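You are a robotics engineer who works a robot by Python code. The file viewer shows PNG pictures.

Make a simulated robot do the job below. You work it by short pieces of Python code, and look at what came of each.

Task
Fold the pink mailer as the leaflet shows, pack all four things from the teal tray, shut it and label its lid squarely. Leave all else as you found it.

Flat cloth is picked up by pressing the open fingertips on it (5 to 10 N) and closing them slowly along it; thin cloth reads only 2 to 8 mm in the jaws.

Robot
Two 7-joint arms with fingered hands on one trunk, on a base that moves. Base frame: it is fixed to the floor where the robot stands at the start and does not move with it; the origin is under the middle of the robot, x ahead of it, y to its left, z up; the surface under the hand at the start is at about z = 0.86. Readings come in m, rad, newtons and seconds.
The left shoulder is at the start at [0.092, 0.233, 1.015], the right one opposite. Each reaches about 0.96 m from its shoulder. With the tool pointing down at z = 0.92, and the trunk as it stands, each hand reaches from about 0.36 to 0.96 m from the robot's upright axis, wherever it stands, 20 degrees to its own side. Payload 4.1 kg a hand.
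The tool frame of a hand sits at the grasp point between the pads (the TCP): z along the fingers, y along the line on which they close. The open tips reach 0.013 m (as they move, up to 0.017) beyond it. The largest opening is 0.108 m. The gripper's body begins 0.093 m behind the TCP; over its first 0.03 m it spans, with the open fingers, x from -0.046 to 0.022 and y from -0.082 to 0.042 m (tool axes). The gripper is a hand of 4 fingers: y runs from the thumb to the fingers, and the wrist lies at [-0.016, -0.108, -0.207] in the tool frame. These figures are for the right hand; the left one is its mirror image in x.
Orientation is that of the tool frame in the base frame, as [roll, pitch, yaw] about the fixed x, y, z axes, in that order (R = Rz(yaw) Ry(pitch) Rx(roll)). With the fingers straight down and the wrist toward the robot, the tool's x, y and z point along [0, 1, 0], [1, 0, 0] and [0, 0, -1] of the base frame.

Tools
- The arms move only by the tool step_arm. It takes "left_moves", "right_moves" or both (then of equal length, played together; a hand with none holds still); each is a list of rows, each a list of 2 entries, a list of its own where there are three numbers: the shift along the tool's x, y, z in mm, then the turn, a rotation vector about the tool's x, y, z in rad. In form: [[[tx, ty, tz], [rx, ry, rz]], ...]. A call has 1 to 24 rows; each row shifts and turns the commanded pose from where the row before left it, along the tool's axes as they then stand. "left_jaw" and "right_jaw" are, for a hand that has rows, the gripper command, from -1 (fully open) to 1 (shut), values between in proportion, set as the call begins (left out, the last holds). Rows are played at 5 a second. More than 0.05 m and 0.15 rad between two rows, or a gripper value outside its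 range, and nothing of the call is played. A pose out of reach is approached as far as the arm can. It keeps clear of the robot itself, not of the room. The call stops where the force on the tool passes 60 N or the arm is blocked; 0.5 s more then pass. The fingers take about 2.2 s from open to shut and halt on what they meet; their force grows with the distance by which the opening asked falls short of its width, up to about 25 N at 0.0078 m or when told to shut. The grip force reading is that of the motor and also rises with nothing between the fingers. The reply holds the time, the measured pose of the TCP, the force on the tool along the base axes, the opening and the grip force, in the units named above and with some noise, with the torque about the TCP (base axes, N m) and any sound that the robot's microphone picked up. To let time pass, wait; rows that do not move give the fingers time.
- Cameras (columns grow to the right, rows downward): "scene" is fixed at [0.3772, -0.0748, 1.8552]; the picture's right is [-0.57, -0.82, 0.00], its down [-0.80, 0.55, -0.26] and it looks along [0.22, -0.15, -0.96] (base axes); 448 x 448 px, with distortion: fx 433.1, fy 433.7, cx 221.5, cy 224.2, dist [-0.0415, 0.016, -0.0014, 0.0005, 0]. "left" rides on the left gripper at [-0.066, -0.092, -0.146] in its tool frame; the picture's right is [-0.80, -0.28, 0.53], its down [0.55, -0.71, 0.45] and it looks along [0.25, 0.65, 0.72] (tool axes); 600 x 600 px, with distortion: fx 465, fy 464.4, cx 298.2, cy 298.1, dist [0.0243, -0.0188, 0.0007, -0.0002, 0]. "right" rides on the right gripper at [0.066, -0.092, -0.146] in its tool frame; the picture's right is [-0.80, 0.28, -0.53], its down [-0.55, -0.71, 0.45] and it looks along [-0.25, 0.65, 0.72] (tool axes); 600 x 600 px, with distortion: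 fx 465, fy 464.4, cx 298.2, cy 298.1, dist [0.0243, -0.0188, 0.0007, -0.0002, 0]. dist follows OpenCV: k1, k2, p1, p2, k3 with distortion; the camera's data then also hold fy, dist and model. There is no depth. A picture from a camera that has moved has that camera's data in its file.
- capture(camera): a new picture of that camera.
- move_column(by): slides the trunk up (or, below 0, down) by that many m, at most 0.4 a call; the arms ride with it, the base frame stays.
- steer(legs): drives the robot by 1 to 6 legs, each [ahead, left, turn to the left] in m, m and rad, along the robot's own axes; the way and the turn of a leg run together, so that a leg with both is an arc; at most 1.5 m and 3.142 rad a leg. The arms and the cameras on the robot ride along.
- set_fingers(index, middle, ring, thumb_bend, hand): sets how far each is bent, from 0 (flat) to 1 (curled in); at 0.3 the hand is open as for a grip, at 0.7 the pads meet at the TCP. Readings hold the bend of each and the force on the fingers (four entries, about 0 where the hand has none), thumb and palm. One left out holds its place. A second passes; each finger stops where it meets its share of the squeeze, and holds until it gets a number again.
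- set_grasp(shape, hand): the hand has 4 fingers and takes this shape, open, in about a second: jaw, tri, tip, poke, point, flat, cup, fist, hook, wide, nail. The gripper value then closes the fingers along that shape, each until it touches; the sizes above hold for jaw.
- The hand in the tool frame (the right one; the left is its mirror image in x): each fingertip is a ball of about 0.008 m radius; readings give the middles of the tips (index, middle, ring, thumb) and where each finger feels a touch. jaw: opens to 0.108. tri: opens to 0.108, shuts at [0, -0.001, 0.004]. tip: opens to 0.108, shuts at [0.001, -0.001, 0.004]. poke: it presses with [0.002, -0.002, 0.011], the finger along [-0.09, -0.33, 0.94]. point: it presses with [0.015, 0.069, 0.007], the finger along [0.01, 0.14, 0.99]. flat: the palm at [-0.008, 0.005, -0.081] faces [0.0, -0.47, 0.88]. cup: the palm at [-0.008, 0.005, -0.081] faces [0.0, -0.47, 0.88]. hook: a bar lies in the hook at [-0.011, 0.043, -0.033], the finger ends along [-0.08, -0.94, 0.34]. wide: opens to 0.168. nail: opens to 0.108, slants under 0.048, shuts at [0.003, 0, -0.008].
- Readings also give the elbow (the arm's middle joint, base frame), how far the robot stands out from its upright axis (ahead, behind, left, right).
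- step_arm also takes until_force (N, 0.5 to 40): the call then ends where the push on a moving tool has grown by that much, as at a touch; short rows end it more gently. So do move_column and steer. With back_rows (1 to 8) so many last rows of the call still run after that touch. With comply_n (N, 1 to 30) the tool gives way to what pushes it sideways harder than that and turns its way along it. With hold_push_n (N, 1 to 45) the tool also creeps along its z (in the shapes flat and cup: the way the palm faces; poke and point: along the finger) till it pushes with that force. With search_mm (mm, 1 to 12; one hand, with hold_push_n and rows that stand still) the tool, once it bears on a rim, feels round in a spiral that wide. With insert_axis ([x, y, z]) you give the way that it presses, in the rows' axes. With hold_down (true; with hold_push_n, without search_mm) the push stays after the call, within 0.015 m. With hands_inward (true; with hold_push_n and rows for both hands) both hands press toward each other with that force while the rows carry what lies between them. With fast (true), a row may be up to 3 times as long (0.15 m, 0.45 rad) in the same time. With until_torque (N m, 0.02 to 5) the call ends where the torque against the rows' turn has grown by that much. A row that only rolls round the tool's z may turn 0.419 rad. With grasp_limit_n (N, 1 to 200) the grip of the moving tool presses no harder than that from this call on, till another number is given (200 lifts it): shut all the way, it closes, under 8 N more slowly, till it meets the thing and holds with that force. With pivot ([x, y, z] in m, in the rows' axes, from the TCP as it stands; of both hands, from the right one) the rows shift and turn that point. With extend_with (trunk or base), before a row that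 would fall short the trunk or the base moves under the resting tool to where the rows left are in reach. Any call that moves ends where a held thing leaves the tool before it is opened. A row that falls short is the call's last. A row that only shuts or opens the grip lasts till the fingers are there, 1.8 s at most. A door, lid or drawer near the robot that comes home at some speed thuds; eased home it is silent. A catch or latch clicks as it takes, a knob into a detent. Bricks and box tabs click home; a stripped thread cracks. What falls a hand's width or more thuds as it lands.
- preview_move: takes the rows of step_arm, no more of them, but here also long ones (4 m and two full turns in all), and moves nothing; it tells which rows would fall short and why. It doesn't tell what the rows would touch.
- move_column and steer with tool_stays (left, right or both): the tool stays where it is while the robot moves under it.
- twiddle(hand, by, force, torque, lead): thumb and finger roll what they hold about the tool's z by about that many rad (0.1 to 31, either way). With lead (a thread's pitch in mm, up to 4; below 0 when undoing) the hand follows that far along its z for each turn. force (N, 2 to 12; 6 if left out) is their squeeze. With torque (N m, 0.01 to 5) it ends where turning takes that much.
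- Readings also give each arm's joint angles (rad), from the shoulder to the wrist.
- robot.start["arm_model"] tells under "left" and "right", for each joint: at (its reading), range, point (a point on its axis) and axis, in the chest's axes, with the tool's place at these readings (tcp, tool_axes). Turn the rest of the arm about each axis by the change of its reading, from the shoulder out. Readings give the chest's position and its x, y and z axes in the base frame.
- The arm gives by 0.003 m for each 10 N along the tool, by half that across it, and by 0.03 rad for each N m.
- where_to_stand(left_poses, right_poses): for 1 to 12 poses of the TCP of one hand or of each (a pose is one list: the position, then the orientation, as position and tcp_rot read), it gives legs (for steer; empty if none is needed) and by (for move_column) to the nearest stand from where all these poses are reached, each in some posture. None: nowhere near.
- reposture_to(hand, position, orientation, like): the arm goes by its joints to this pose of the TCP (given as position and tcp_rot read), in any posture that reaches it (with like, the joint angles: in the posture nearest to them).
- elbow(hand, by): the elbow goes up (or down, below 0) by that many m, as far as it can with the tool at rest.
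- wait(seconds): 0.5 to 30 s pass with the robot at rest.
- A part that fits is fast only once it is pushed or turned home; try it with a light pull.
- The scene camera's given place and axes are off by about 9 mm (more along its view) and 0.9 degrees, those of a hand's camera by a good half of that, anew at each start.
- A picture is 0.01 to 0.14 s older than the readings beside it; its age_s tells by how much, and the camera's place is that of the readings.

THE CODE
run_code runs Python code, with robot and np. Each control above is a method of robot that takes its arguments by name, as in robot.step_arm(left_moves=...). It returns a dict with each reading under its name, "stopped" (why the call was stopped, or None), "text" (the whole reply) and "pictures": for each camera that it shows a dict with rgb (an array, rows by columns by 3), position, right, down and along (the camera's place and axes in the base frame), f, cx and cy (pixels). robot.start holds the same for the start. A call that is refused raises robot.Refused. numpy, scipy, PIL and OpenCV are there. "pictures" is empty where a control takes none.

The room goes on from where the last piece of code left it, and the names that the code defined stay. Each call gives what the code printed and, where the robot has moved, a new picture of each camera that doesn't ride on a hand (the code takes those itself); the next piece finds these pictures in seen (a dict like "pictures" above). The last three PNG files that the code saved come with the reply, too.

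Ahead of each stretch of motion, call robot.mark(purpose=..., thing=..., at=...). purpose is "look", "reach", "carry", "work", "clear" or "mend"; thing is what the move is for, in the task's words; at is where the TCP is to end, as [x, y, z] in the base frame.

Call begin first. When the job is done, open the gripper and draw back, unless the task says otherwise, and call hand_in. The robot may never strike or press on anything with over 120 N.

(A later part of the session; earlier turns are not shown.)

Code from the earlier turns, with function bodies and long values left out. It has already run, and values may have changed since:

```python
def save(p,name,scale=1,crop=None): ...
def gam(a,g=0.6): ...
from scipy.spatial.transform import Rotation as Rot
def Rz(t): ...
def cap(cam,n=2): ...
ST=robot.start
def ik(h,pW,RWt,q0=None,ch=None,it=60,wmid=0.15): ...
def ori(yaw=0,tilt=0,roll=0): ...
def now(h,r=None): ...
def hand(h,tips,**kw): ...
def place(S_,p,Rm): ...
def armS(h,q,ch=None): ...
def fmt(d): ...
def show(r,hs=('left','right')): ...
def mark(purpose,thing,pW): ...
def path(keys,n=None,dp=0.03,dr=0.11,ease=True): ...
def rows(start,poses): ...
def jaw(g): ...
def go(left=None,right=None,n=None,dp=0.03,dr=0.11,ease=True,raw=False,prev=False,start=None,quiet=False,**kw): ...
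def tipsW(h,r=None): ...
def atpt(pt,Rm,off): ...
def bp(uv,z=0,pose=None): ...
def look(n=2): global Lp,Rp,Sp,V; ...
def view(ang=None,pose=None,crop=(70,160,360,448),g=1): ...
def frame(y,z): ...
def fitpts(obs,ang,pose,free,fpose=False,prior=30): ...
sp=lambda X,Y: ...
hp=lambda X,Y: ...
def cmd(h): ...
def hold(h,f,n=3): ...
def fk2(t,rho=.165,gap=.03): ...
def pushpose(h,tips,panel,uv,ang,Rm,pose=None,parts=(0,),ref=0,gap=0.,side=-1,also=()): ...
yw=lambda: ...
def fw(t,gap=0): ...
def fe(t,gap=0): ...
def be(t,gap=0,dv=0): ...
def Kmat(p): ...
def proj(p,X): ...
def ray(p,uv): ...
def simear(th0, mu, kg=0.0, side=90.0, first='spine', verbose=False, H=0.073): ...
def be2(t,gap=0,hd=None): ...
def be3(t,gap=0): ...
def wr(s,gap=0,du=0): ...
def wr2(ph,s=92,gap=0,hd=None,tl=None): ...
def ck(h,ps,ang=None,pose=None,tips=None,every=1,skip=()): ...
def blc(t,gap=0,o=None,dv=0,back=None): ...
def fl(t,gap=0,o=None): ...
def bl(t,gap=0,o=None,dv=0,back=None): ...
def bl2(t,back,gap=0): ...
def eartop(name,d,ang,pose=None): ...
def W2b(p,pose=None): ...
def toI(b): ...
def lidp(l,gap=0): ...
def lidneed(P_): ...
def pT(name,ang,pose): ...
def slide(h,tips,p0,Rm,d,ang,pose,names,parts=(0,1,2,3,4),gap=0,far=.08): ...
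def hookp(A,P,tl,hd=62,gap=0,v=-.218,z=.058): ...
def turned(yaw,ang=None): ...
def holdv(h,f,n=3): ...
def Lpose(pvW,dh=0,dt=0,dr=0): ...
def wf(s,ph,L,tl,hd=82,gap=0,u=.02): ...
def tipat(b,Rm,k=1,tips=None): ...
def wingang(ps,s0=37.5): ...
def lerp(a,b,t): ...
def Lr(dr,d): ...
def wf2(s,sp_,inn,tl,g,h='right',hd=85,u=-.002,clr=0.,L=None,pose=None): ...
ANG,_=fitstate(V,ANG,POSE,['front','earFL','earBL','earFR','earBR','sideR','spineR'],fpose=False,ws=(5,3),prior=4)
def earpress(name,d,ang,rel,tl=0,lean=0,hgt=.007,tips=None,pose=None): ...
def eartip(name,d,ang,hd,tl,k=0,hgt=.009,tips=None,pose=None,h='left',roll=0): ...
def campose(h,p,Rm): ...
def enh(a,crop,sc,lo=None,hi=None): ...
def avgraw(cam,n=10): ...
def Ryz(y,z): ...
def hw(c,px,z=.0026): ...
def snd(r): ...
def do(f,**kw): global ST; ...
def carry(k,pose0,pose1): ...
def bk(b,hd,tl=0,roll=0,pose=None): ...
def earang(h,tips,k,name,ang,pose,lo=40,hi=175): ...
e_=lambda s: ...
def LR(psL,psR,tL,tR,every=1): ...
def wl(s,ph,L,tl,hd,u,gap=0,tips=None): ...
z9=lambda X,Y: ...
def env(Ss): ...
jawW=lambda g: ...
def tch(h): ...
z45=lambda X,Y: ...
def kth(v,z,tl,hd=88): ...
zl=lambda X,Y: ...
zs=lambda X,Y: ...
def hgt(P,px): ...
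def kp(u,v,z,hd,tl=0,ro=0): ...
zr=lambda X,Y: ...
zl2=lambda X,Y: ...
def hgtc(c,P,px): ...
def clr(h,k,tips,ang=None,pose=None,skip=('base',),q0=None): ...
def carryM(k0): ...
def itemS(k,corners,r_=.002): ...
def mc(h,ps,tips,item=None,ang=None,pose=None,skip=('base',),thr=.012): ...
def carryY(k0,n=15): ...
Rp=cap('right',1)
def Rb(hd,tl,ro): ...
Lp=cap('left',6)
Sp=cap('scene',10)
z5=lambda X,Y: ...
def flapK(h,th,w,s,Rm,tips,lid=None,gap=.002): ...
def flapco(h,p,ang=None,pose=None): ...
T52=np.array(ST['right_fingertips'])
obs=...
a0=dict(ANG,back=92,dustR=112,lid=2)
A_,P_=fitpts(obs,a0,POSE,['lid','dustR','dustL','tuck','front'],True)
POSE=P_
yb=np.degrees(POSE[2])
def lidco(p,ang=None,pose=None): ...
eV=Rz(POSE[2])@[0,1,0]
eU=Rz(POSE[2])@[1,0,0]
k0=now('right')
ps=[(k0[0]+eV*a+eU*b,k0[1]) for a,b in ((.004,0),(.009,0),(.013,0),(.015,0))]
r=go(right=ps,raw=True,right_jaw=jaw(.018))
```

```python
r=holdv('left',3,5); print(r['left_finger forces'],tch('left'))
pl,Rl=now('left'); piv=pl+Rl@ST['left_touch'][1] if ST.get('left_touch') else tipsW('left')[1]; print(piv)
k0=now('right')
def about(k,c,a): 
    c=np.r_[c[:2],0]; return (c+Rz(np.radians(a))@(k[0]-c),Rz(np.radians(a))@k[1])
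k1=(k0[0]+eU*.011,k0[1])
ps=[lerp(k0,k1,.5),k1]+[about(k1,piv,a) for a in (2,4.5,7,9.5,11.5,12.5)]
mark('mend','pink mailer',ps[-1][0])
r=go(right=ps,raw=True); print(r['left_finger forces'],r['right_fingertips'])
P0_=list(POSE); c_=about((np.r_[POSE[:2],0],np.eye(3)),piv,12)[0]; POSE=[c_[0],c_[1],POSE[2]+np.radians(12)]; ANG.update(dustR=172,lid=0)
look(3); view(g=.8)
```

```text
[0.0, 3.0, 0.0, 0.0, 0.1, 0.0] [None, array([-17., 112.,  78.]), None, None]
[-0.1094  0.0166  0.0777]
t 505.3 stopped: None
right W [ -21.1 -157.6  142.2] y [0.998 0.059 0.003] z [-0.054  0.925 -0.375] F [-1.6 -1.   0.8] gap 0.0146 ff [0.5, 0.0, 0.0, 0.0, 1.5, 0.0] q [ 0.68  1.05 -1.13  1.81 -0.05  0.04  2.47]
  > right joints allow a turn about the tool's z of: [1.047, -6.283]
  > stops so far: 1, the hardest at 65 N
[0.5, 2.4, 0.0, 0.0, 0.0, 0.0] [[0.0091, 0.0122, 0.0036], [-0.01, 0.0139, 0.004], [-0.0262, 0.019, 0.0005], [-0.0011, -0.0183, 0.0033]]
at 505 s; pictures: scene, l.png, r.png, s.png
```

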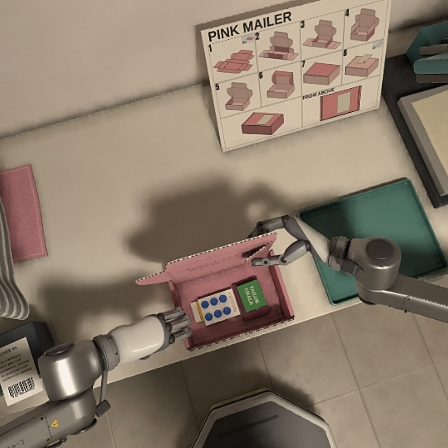

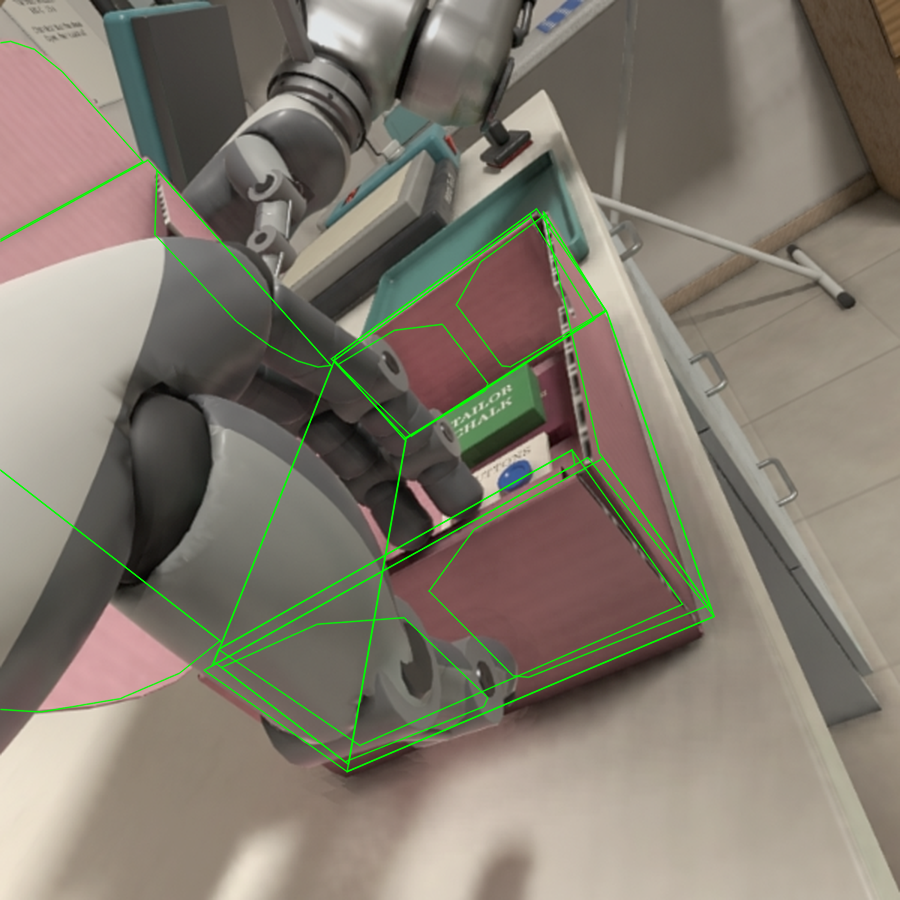

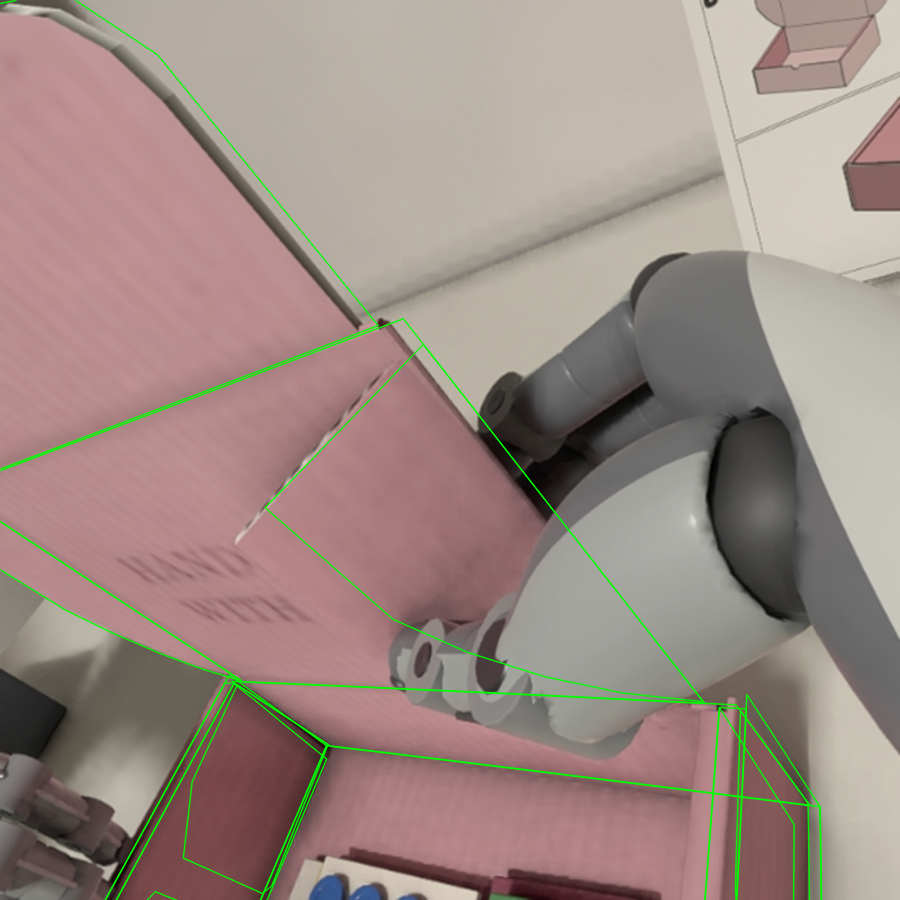

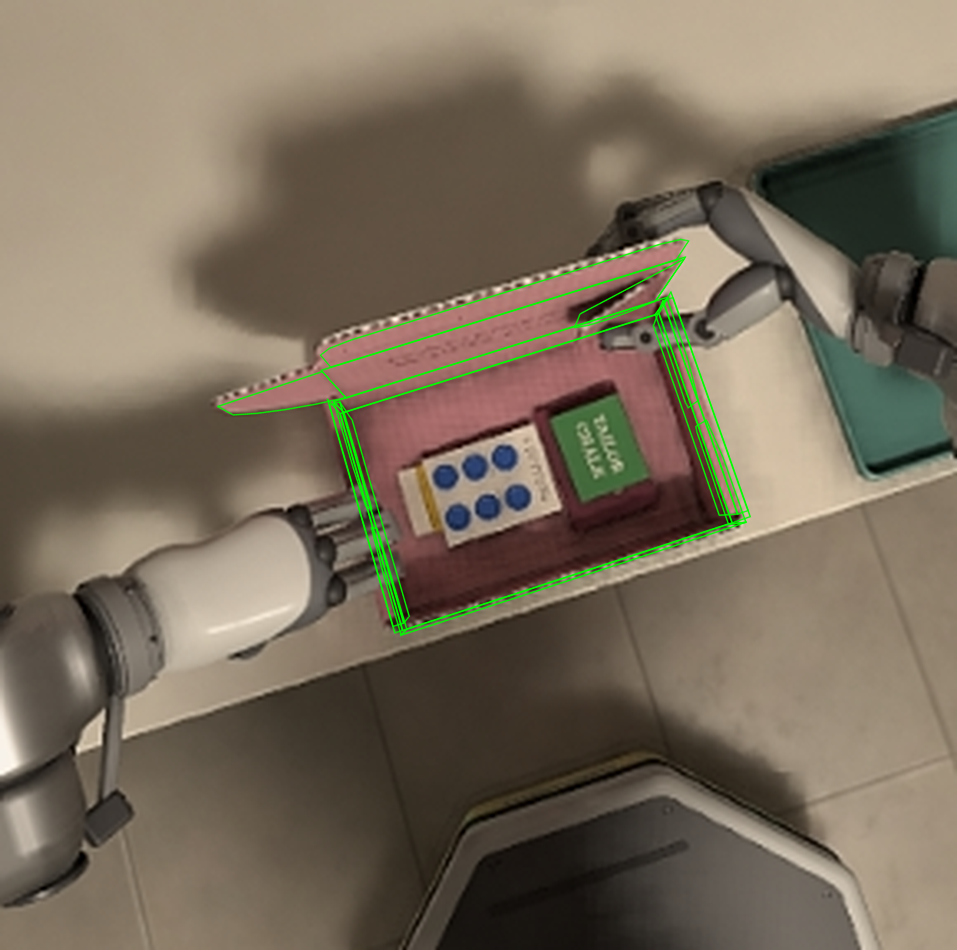

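```python
obs=[(Sp,'front',(-.1465,.114),sp(391,628)),(Sp,'front',(-.1465,-.114),sp(741,527)),(Lp,'base',(-.076,.117),hp(702,636)),(Lp,'front',(-.1465,-.114),hp(543,217)),(Lp,'front',(-.1465,.114),hp(589,459)),
(Rp,'dustR',(.2629,-.169),hp(238,542)),(Rp,'lid',(.292,-.1055),hp(383,324)),(Lp,'dustR',(.2629,-.169),hp(168,223)),(Sp,'dustL',(.2629,.169),sp(217,402))]
A_,P_=fitpts(obs,dict(ANG,dustR=160,front=87.5),POSE,['lid','dustR','dustL'],True); POSE=P_; ANG.update(A_); yb=np.degrees(POSE[2])
eV=Rz(POSE[2])@[0,1,0]; eU=Rz(POSE[2])@[1,0,0]
k0=now('right'); print([lidco(t).tolist() for t in tipsW('right')],tch('left'))
ps=[(k0[0]+eV*a+eU*b,k0[1]) for a,b in ((-.003,-.003),(-.010,-.007),(-.020,-.010),(-.032,-.012),(-.046,-.013),(-.060,-.014),(-.072,-.015),(-.080,-.016))]
mark('clear','right dust flap',ps[-1][0])
r=go(right=ps,raw=True,right_jaw=jaw(.046)); print([lidco(t).tolist() for t in tipsW('right')],r['right_fingertips'])
ANG.update(dustR=105); look(3); view(g=.8)
```

```text
res [ 0.1  1.2 -0.8 -0.7  0.3 -0.5  0.4 -1.  -0.1  2.5  1.8  0.1  2.   0.7  0.3 -0.2 -1.7  0.2] pose [-89.6 -92.2] -0.9 {'lid': np.float64(0.6), 'dustR': np.float64(162.8), 'dustL': np.float64(-0.3)}
[[74.9, -56.7, -11.0], [57.0, -63.3, -12.5], [43.1, -72.2, -17.7], [66.9, -63.0, 19.4]] [array([-39., 113.,  75.]), array([-21., 113.,  76.]), None, None]
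t 507.8 stopped: None
right W [ -38.4 -238.5  142.2] y [0.998 0.067 0.001] z [-0.062  0.924 -0.377] F [-0.5 -0.7 -0.5] gap 0.0461 ff [0.0, 0.0, 0.0, 0.1, 0.1, 0.0] q [ 0.57  1.2  -1.06  1.8  -0.    0.22  2.42]
  > right joints allow a turn about the tool's z of: [1.047, -6.283]
  > stops so far: 1, the hardest at 65 N
[[74.4, -134.9, -13.3], [56.7, -143.2, -13.0], [42.2, -151.8, -14.6], [66.9, -146.2, 49.0]] [[0.0092, 0.0308, 0.005], [-0.0103, 0.0306, 0.004], [-0.027, 0.0321, 0.0013], [-0.0026, -0.0318, 0.0032]]
at 508 s; pictures: scene, l.png, r.png, s.png
```

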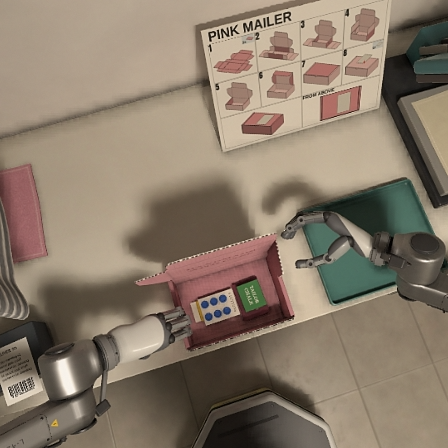

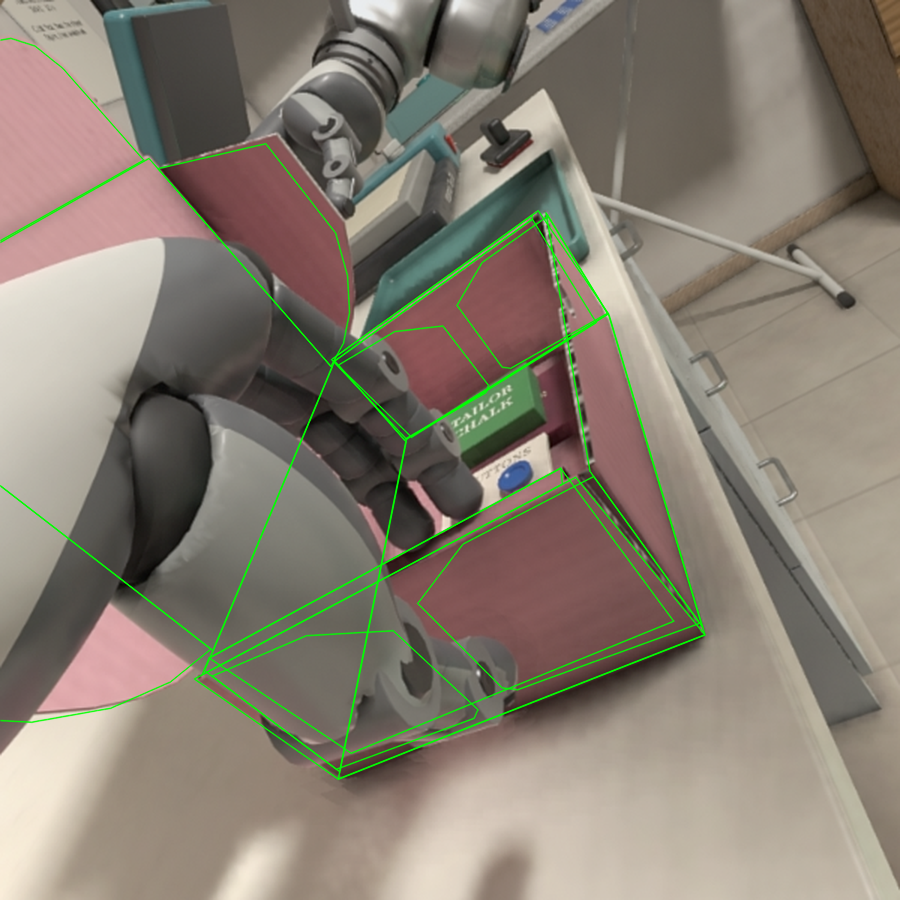

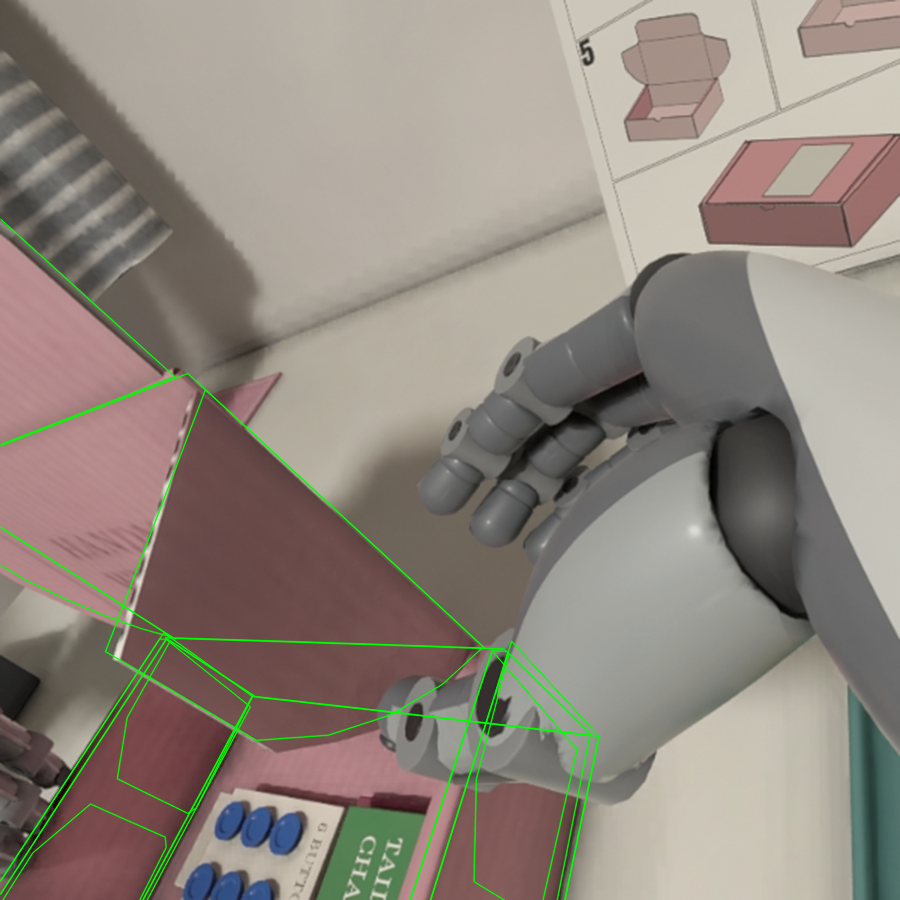

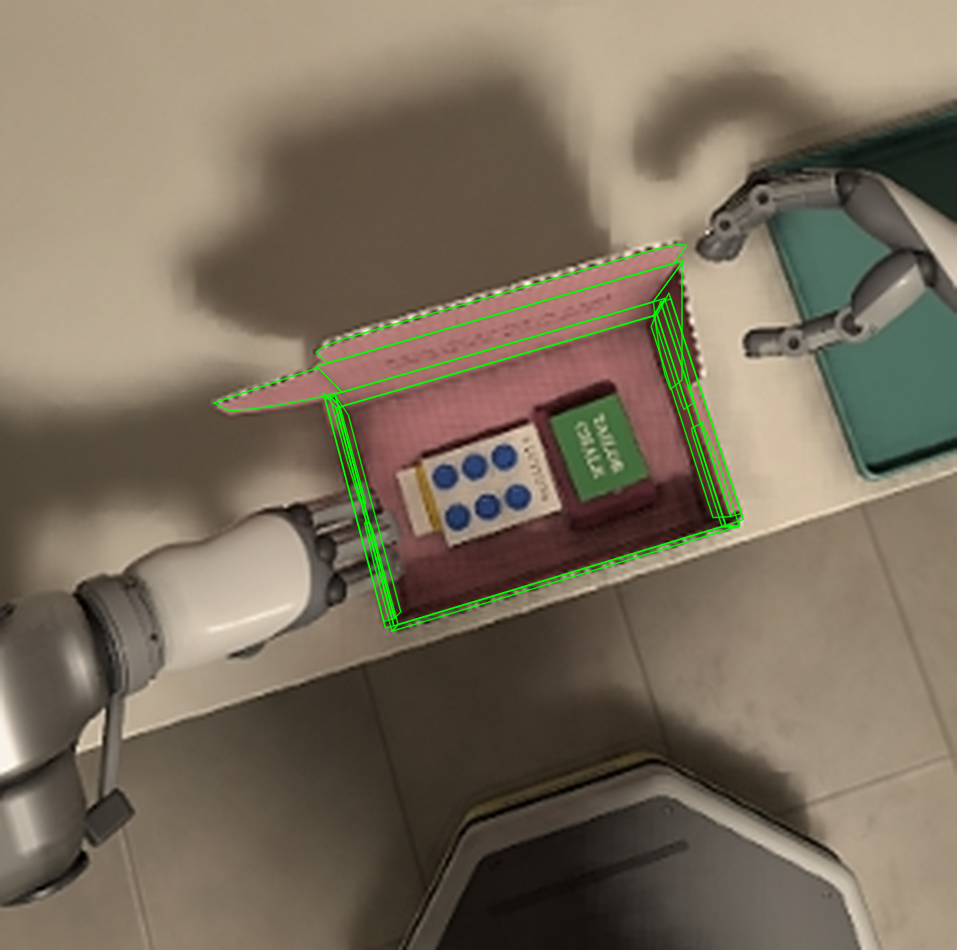

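```python
obs=[(Rp,'dustR',(.2629,-.169),hp(117,658)),(Rp,'dustR',(.286,-.1055),hp(194,391)),(Rp,'dustR',(.2114,-.169),hp(275,752)),(Lp,'dustR',(.2629,-.169),hp(279,134)),(Sp,'dustR',(.2629,-.169),sp(703,378)),(Sp,'dustL',(.2629,.169),sp(217,402))]
A_,_=fitpts(obs,ANG,POSE,['lid','dustR','dustL']); ANG.update(A_)
T46=np.array(ST['right_fingertips'])
def lev(hd,tl,T,pose=None):
    "roll that levels index and ring"
    ros=np.arange(-15,15,.25); return ros[np.argmin([abs((ori(hd,tl,ro)@(T[0]-T[2]))[2]) for ro in ros])]
tl=36; ro=lev(90,tl,T46); Rm=Rb(90,tl,ro); d_=Rz(-POSE[2])@Rm@(T46[2]-T46[0]); dh=np.degrees(np.arctan2(d_[1],d_[0])); Rm=Rb(90-dh,tl,ro); print(ro,dh)
HR=atpt(bp((-.014,-.1155),.092),Rm,T46[1]); print((np.array([W2b(t) for t in T46@Rm.T+HR[0]])*1e3).round(1))
k0=now('right'); km=lerp(k0,HR,.55); km=(km[0]+eV*-.012+[0,0,.012],km[1]); ps=path([k0,km,(HR[0]+eV*-.004+[0,0,.010],lerp(k0,HR,.95)[1]),HR],16)
print(mc('right',ps,T46)); go(right=ps,raw=True,prev=True)
for al in (60,40,25,15,8): print(al,clr('right',(HR[0]-[0,0,.007],HR[1]),T46,dict(ANG,lid=90-al-2,tuck=100),skip=('base','spineR','sideR','innerR','earFR','earBR'))[0])
```

```text
res [ 1.2  1.   2.2 -0.1  0.5  0.1 -0.8  0.4 -1.   0.2 -1.7  0.2] pose [-89.6 -92.2] -0.9 {'lid': np.float64(0.8), 'dustR': np.float64(95.1), 'dustL': np.float64(-0.7)}
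6.0 -1.7675087883625191
[[ -33.5 -115.4   93.4]
 [ -14.  -115.5   92. ]
 [   2.9 -115.4   93.3]
 [ -23.8 -166.8   57. ]]
14 hand:dustR 12; 15 hand:dustR 9
0.00889402016715717
16 rows every row is in reach
right fingertips at the last pose, as now bent (base frame): [[0.377, -0.242, 0.954], [0.395, -0.248, 0.952], [0.411, -0.254, 0.954], [0.37, -0.294, 0.917]]
60 {'dustR': 2, 'lid': 24, 'tuck': 37}
40 {'dustR': 0, 'lid': 8, 'tuck': 28}
25 {'dustR': -2, 'lid': -2, 'tuck': 27}
15 {'lid': 0, 'dustR': 0, 'tuck': 30}
8 {'dustR': 2, 'lid': 2, 'tuck': 31}
at 508 s; pictures: scene
```

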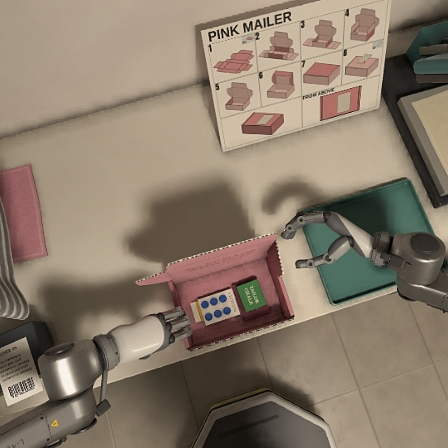

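```python
tl=43; ro=lev(90,tl,T46); Rm=Rb(90,tl,ro); d_=Rz(-POSE[2])@Rm@(T46[2]-T46[0]); dh=np.degrees(np.arctan2(d_[1],d_[0])); Rm=Rb(90-dh,tl,ro); print(ro,dh)
HR=atpt(bp((-.014,-.1155),.091),Rm,T46[1]); print((np.array([W2b(t) for t in T46@Rm.T+HR[0]])*1e3).round(1))
for al in (60,40,25,15,8): print(al,clr('right',(HR[0]-[0,0,.007]-eV*.002,HR[1]),T46,dict(ANG,lid=90-al-2,tuck=100),skip=('base','spineR','sideR','innerR','earFR','earBR'))[0])
km=lerp(k0,HR,.55); km=(km[0]+eV*-.012+[0,0,.012],km[1]); ps=path([k0,km,(HR[0]+eV*-.004+[0,0,.010],lerp(k0,HR,.95)[1]),HR],15)
m=mc('right',ps,T46); print(env(np.r_[place(hand('right',T46)[0],HR[0]-[0,0,.007],HR[1])]))
if m>.005:
    mark('reach','pink mailer',HR[0]-[0,0,.007])
    r=go(right=ps,raw=True); print((np.array([W2b(t) for t in tipsW('right')])*1e3).round(1))
    look(3); view(g=.8)
```

```text
5.75 -2.4753898478354524
[[ -33.5 -115.5   92.4]
 [ -14.  -115.5   91. ]
 [   2.9 -115.5   92.3]
 [ -23.9 -162.2   50. ]]
60 {'dustR': 7, 'lid': 31, 'front': 40}
40 {'dustR': 5, 'lid': 13, 'tuck': 32}
25 {'dustR': 3, 'lid': 3, 'tuck': 30}
15 {'lid': 3, 'dustR': 3, 'tuck': 31}
8 {'lid': 4, 'dustR': 4, 'tuck': 32}
14 hand:spineR 8
{'leaf': np.float64(0.33765377757319287), 'cloth': np.float64(0.4620024284259773), 'table': np.float64(0.035011012781184465), 'tray': np.float64(0.03873013174348236), 'disp': np.float64(0.5071188555542896)}
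t 511.3 stopped: None
right W [-116.9 -231.4   73.4] y [0.051 0.734 0.677] z [-0.091  0.679 -0.729] F [ 0.   0.9 -0.3] gap 0.0461 ff [0.0, 0.0, 0.1, 0.0, 0.0, 0.0] q [ 0.53  0.98 -0.93  1.42 -0.45  1.1   1.33]
  > right joints allow a turn about the tool's z of: [4.538, -4.712]
  > stops so far: 1, the hardest at 65 N
[[ -33.6 -113.9   91.5]
 [ -14.1 -114.    90.2]
 [   2.8 -114.    91.5]
 [ -24.1 -160.2   50. ]]
at 511 s; pictures: scene, l.png, r.png, s.png
```

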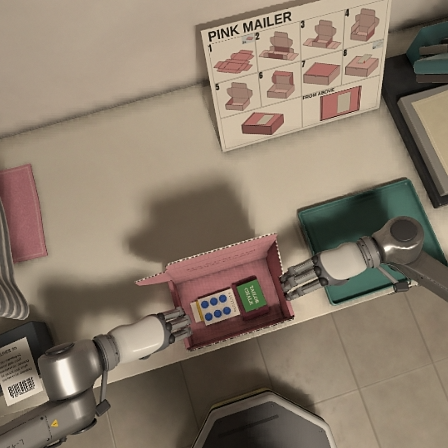

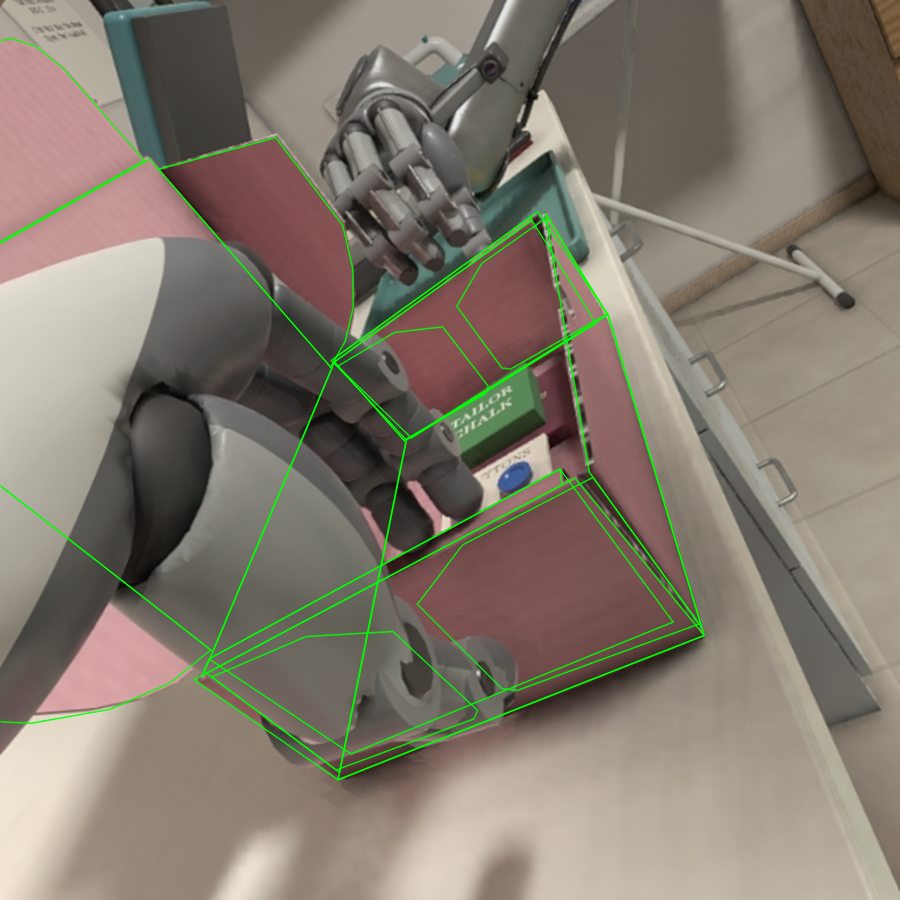

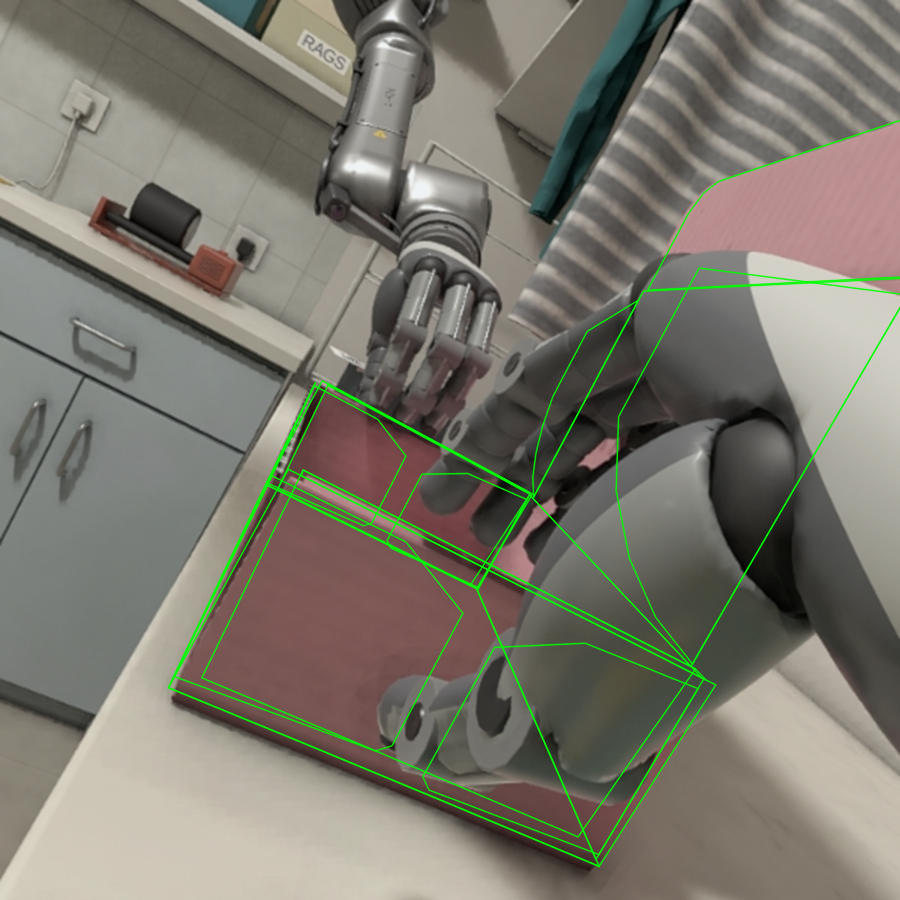

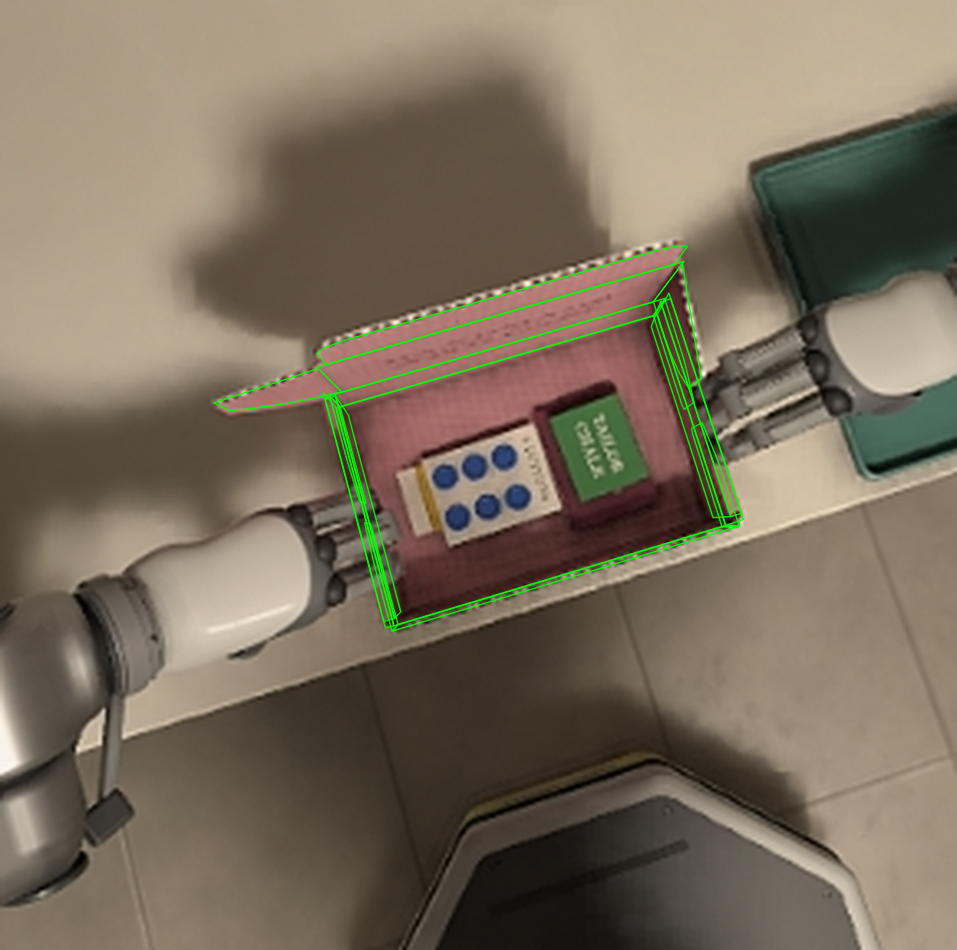

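```python
mark('work','pink mailer',HR[0]-[0,0,.007])
p0,R0=now('right'); r=go(right=[(p0-eV*.0005+[0,0,-.003*i],R0) for i in range(1,6)],raw=True,until_force=3,quiet=True); print(r['stopped'],tch('right'))
if r['stopped']:
    r=holdv('right',27,6); show(r,('right',)); print((np.array([W2b(t) for t in tipsW('right')])*1e3).round(1),tch('right'),r['right_bend'])
Rp=cap('right',3); save(gam(Rp['rgb'],.8),'r.png',1.5)
```

```text
stopped in row 4 (right hand): the force on the tool changed by as much as was asked; the commanded pose now lies on the row's line, as far along as the tool got [None, array([ -11., -108.,   77.]), None, None]
t 514.4 stopped: None
right W [-114.3 -234.2   60.8] y [0.041 0.708 0.705] z [-0.08   0.705 -0.704] F [-1.4 -6.1 24.7] gap 0.0482 ff [0.8, 21.4, 2.3, 0.0, 0.0, 0.0] q [ 0.52  0.95 -0.92  1.36 -0.43  1.14  1.27]
  > right joints allow a turn about the tool's z of: [4.538, -4.712]
  > stops so far: 1, the hardest at 65 N
[[ -31.2 -117.5   79.8]
 [ -13.  -113.1   81.7]
 [   4.7 -119.2   80.5]
 [ -21.2 -162.2   36.6]] [array([ -30., -112.,   75.]), array([  -8., -108.,   75.]), array([   8., -114.,   74.]), None] [0.53, 0.49, 0.54, 0.52]
at 514 s; pictures: scene, r.png
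```

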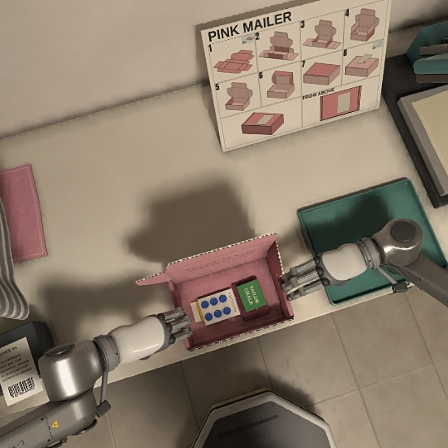

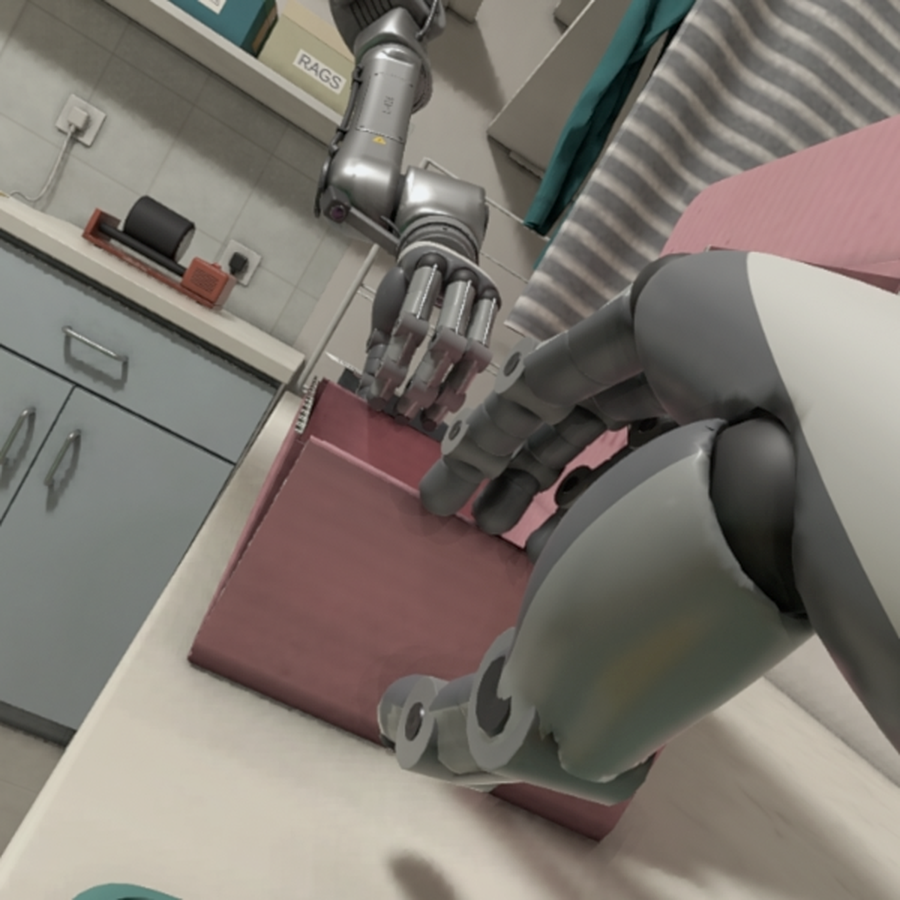

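```python
look(4); view(g=.8)
print(ST['left_fingertips'],ST['left_finger forces'])
TL52=T52*[-1,1,1]; TL52[3,1]=-.0325
def RL(hd): return Rb(hd,0,-68)
for hd in (15,22,30):
    spec=[(2,.058,.064,1),(12,.058,.064,4),(22,.058,.064,7),(32,.057,.064,9),(42,.055,.064,9)]
    arcL=[flapK('left',th,w_,s_,RL(hd),TL52,lid=l_) for th,w_,s_,l_ in spec]
    print(hd,[(W2b(k[0])*1e3).round().astype(int).tolist() for k,a in arcL])
    k=arcL[0][0]; kpre=(k[0]+eV*.03+eU*.006,k[1])
    for kk in (kpre,k):
        q=ik('left',*kk,[.3,1.1,-.85,2.0,.1,.2,2.5]); A=np.r_[place(hand('left',TL52)[0],*kk),armS('left',q[0])]; print('   ',q[0].round(2),round(q[1]*1e3),fmt(env(A)))
    k0=now('left'); print(robot.preview_move(left_moves=rows(k0,[(k0[0]+[0,.03,.03],k0[1]),kpre]+[k for k,a in arcL]))['text'].split('\n')[0][:300])
```

```text
[[-0.0085, 0.0246, 0.004], [0.0097, 0.0257, 0.0036], [0.0271, 0.0243, -0.0006], [0.0019, -0.0259, 0.0037]] [0.1, 2.5, 0.0, 0.0, 0.0, 0.0]
15 [[115, 175, 142], [99, 176, 141], [84, 175, 139], [72, 171, 137], [65, 166, 135]]
    [ 0.46  0.88 -0.73  1.86  0.49 -0.35  1.82] 0 leaf 378 cloth -15 table 108 tray 414 disp 62
    [ 0.44  0.8  -0.71  1.89  0.43 -0.43  1.82] 0 leaf 359 cloth 7 table 108 tray 386 disp 70
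every row is in reach
22 [[116, 179, 142], [98, 180, 142], [83, 179, 139], [71, 175, 137], [63, 169, 135]]
    [ 0.36  0.74 -0.58  1.9   0.36 -0.52  1.82] 0 leaf 384 cloth -1 table 108 tray 414 disp 70
    [ 0.36  0.66 -0.58  1.93  0.29 -0.58  1.82] 0 leaf 365 cloth 25 table 108 tray 386 disp 81
every row is in reach
30 [[115, 183, 143], [99, 185, 142], [82, 184, 140], [69, 180, 137], [61, 173, 135]]
    [ 0.29  0.58 -0.46  1.94  0.19 -0.67  1.82] 0 leaf 391 cloth 12 table 108 tray 415 disp 85
    [ 0.29  0.51 -0.48  1.96  0.13 -0.72  1.82] 0 leaf 372 cloth 41 table 108 tray 386 disp 101
every row is in reach
at 514 s; pictures: scene, l.png, r.png, s.png
```

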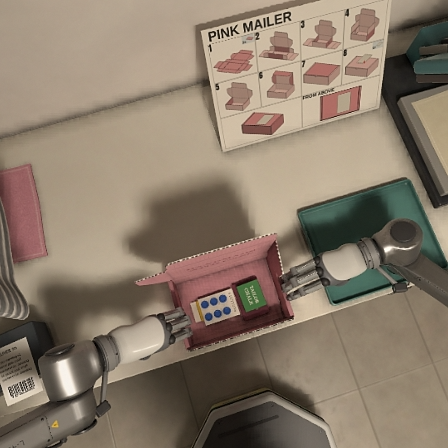

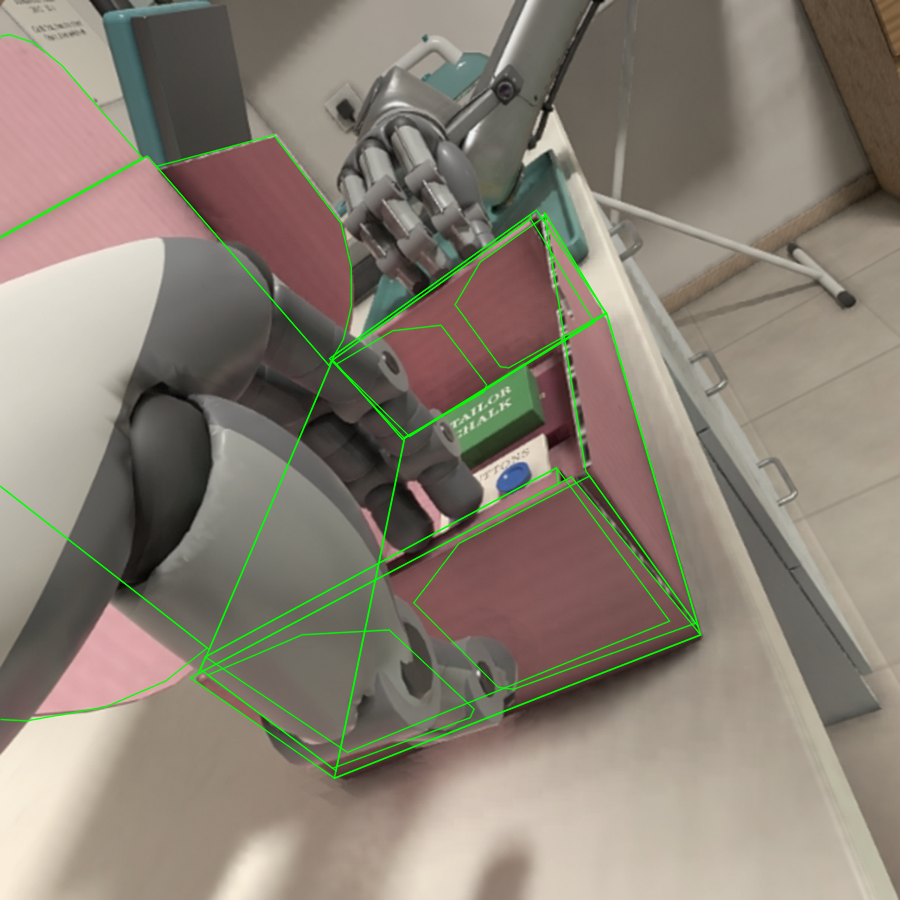

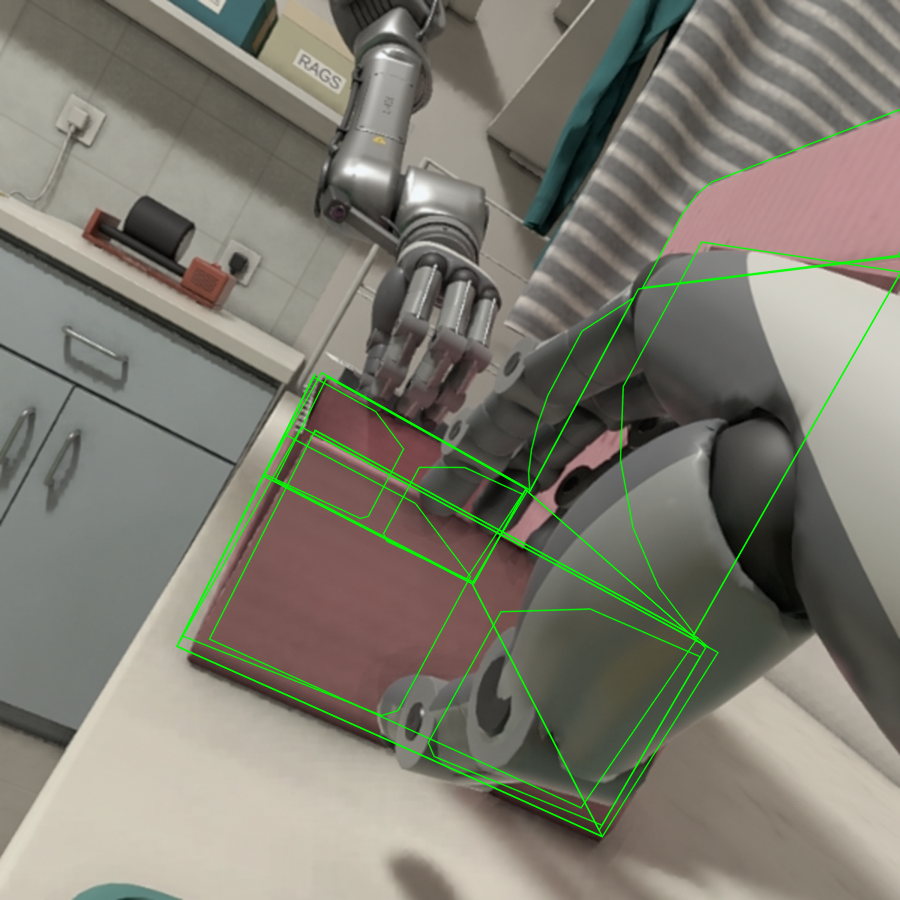

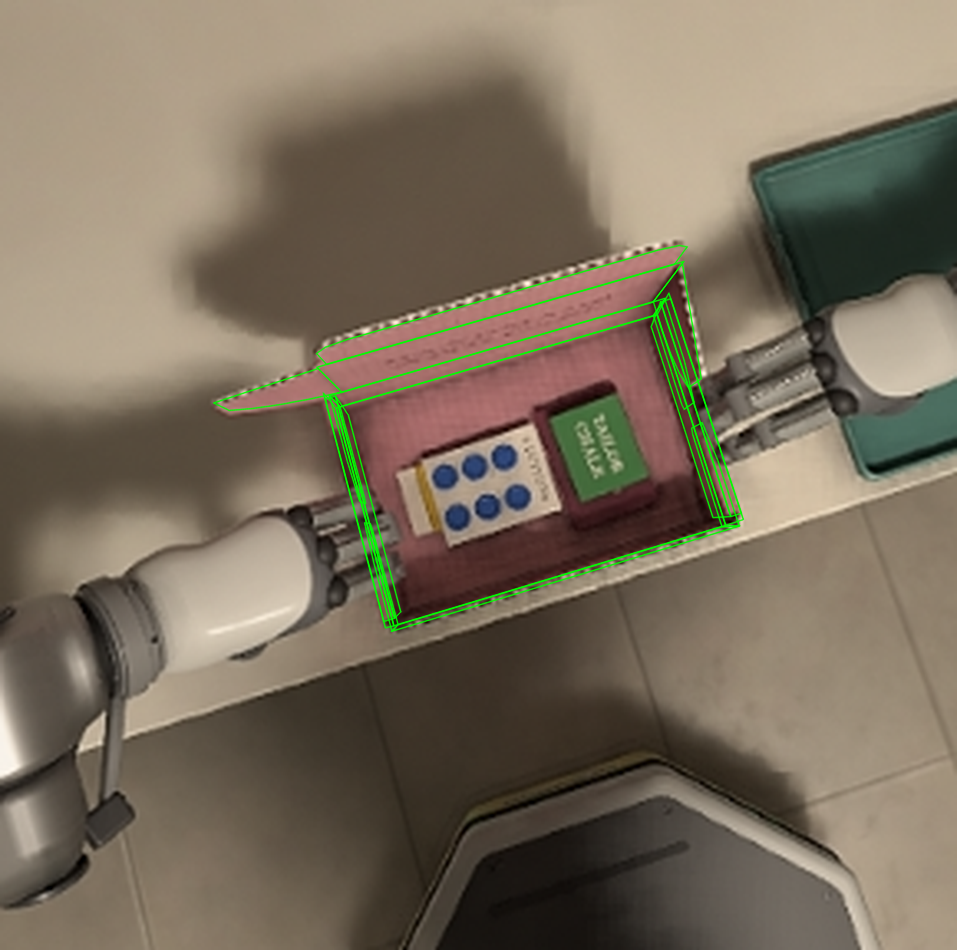

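```python
ANG['dustL']=0
spec=[(0,.058,.064,1,33),(8,.058,.064,5,31),(17,.057,.064,9,28),(26,.056,.064,11,25),(35,.055,.064,12,22),(43,.054,.064,12,20)]
arcL=[flapK('left',th,w_,s_,RL(hd),TL52,lid=l_) for th,w_,s_,l_,hd in spec]
for k,a in arcL: print((W2b(k[0])*1e3).round(),(W2b(k[0]+k[1]@TL52[3])*1e3).round(),flapco('left',k[0]+k[1]@TL52[3],a))
k0=now('left'); kA=(arcL[0][0][0]+eU*.007+eV*.004,RL(33))
kB=(bp((.098,.213),.144),RL(34)); kC=lerp(k0,kB,.62); kC=(bp((.015,.205),.135),kC[1]); kD=(k0[0]+eV*.012+[0,0,.02],lerp(k0,kB,.08)[1])
psL=path([k0,kD,kC,kB,kA],24); print(mc('left',psL,TL52,thr=.02)); print([np.round(np.linalg.norm(Rot.from_matrix(a[1].T@b[1]).as_rotvec()),2) for a,b in zip(psL,psL[1:])])
go(left=psL,raw=True,prev=True);
```

```text
[120. 184. 143.] [ 94. 164. 139.] [64. 58. 24.]
[103. 185. 142.] [ 76. 166. 139.] [64. 58. 19.]
[ 87. 182. 140.] [ 59. 165. 136.] [64.  57.  15.5]
[ 75. 178. 137.] [ 47. 162. 133.] [64. 56. 13.]
[ 66. 172. 134.] [ 37. 157. 131.] [64.  55.  11.5]
[ 60. 167. 133.] [ 31. 153. 129.] [64. 54. 12.]
0 hand:innerL 10; 1 hand:spineL 19; 20 hand:dustL 16; 21 hand:dustL 15; 22 hand:dustL 13; 23 hand:dustL 11
0.01046300560987699
[np.float64(0.06), np.float64(0.07), np.float64(0.08), np.float64(0.09), np.float64(0.09), np.float64(0.1), np.float64(0.1), np.float64(0.11), np.float64(0.11), np.float64(0.11), np.float64(0.11), np.float64(0.11), np.float64(0.12), np.float64(0.13), np.float64(0.14), np.float64(0.13), np.float64(0.12), np.float64(0.09), np.float64(0.06), np.float64(0.03), np.float64(0.01), np.float64(0.01), np.float64(0.01)]
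24 rows every row is in reach
left fingertips at the last pose, as now bent (base frame): [[0.648, -0.005, 1.009], [0.647, 0.001, 0.991], [0.644, 0.011, 0.977], [0.598, -0.014, 0.999]]
at 514 s; pictures: scene
```

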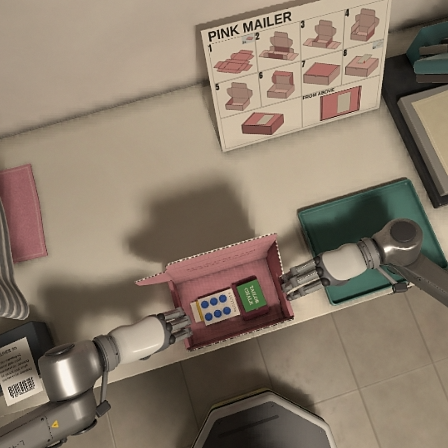

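```python
mark('reach','left dust flap',kA[0])
c0=cmd('left')
r=go(left=psL,raw=True,start={'left':c0},left_jaw=jawW(.052)); show(r,('right',)); print(r['left_fingertips'],flapco('left',tipsW('left')[3]))
q=ST['left_joint angles']; print(fmt(env(armS('left',q))))
look(3); view(g=.8)
```

```text
t 520.3 stopped: None
left W [ 40.2  91.9 143.1] y [ 0.846  0.534 -0.   ] z [ 0.495 -0.784 -0.375] F [ 0.6 -0.3 -0.3] gap 0.0513 ff [0.0, 0.0, 0.2, 0.0, 0.1, 0.1] q [ 0.25  0.21 -0.24  1.96  0.18 -0.87  1.44]
  > left joints allow a turn about the tool's z of: [5.934, -1.92]
  > stops so far: 1, the hardest at 65 N
t 520.3 stopped: None
right W [-116.2 -233.3   63.1] y [0.041 0.708 0.705] z [-0.074  0.706 -0.705] F [-3.6 -3.  27.3] gap 0.0475 ff [0.2, 22.3, 14.0, 0.0, 0.0, 0.0] q [ 0.52  0.95 -0.92  1.37 -0.43  1.13  1.27]
  > left joints allow a turn about the tool's z of: [5.934, -1.92]
  > stops so far: 1, the hardest at 65 N
[[-0.0095, 0.0334, 0.0041], [0.0097, 0.0342, 0.0038], [0.028, 0.0338, 0.0005], [0.0032, -0.0347, 0.003]] [63.7 60.3 28.4]
leaf 512 cloth 49 table 119 tray 427 disp 122
at 520 s; pictures: scene, l.png, r.png, s.png
```

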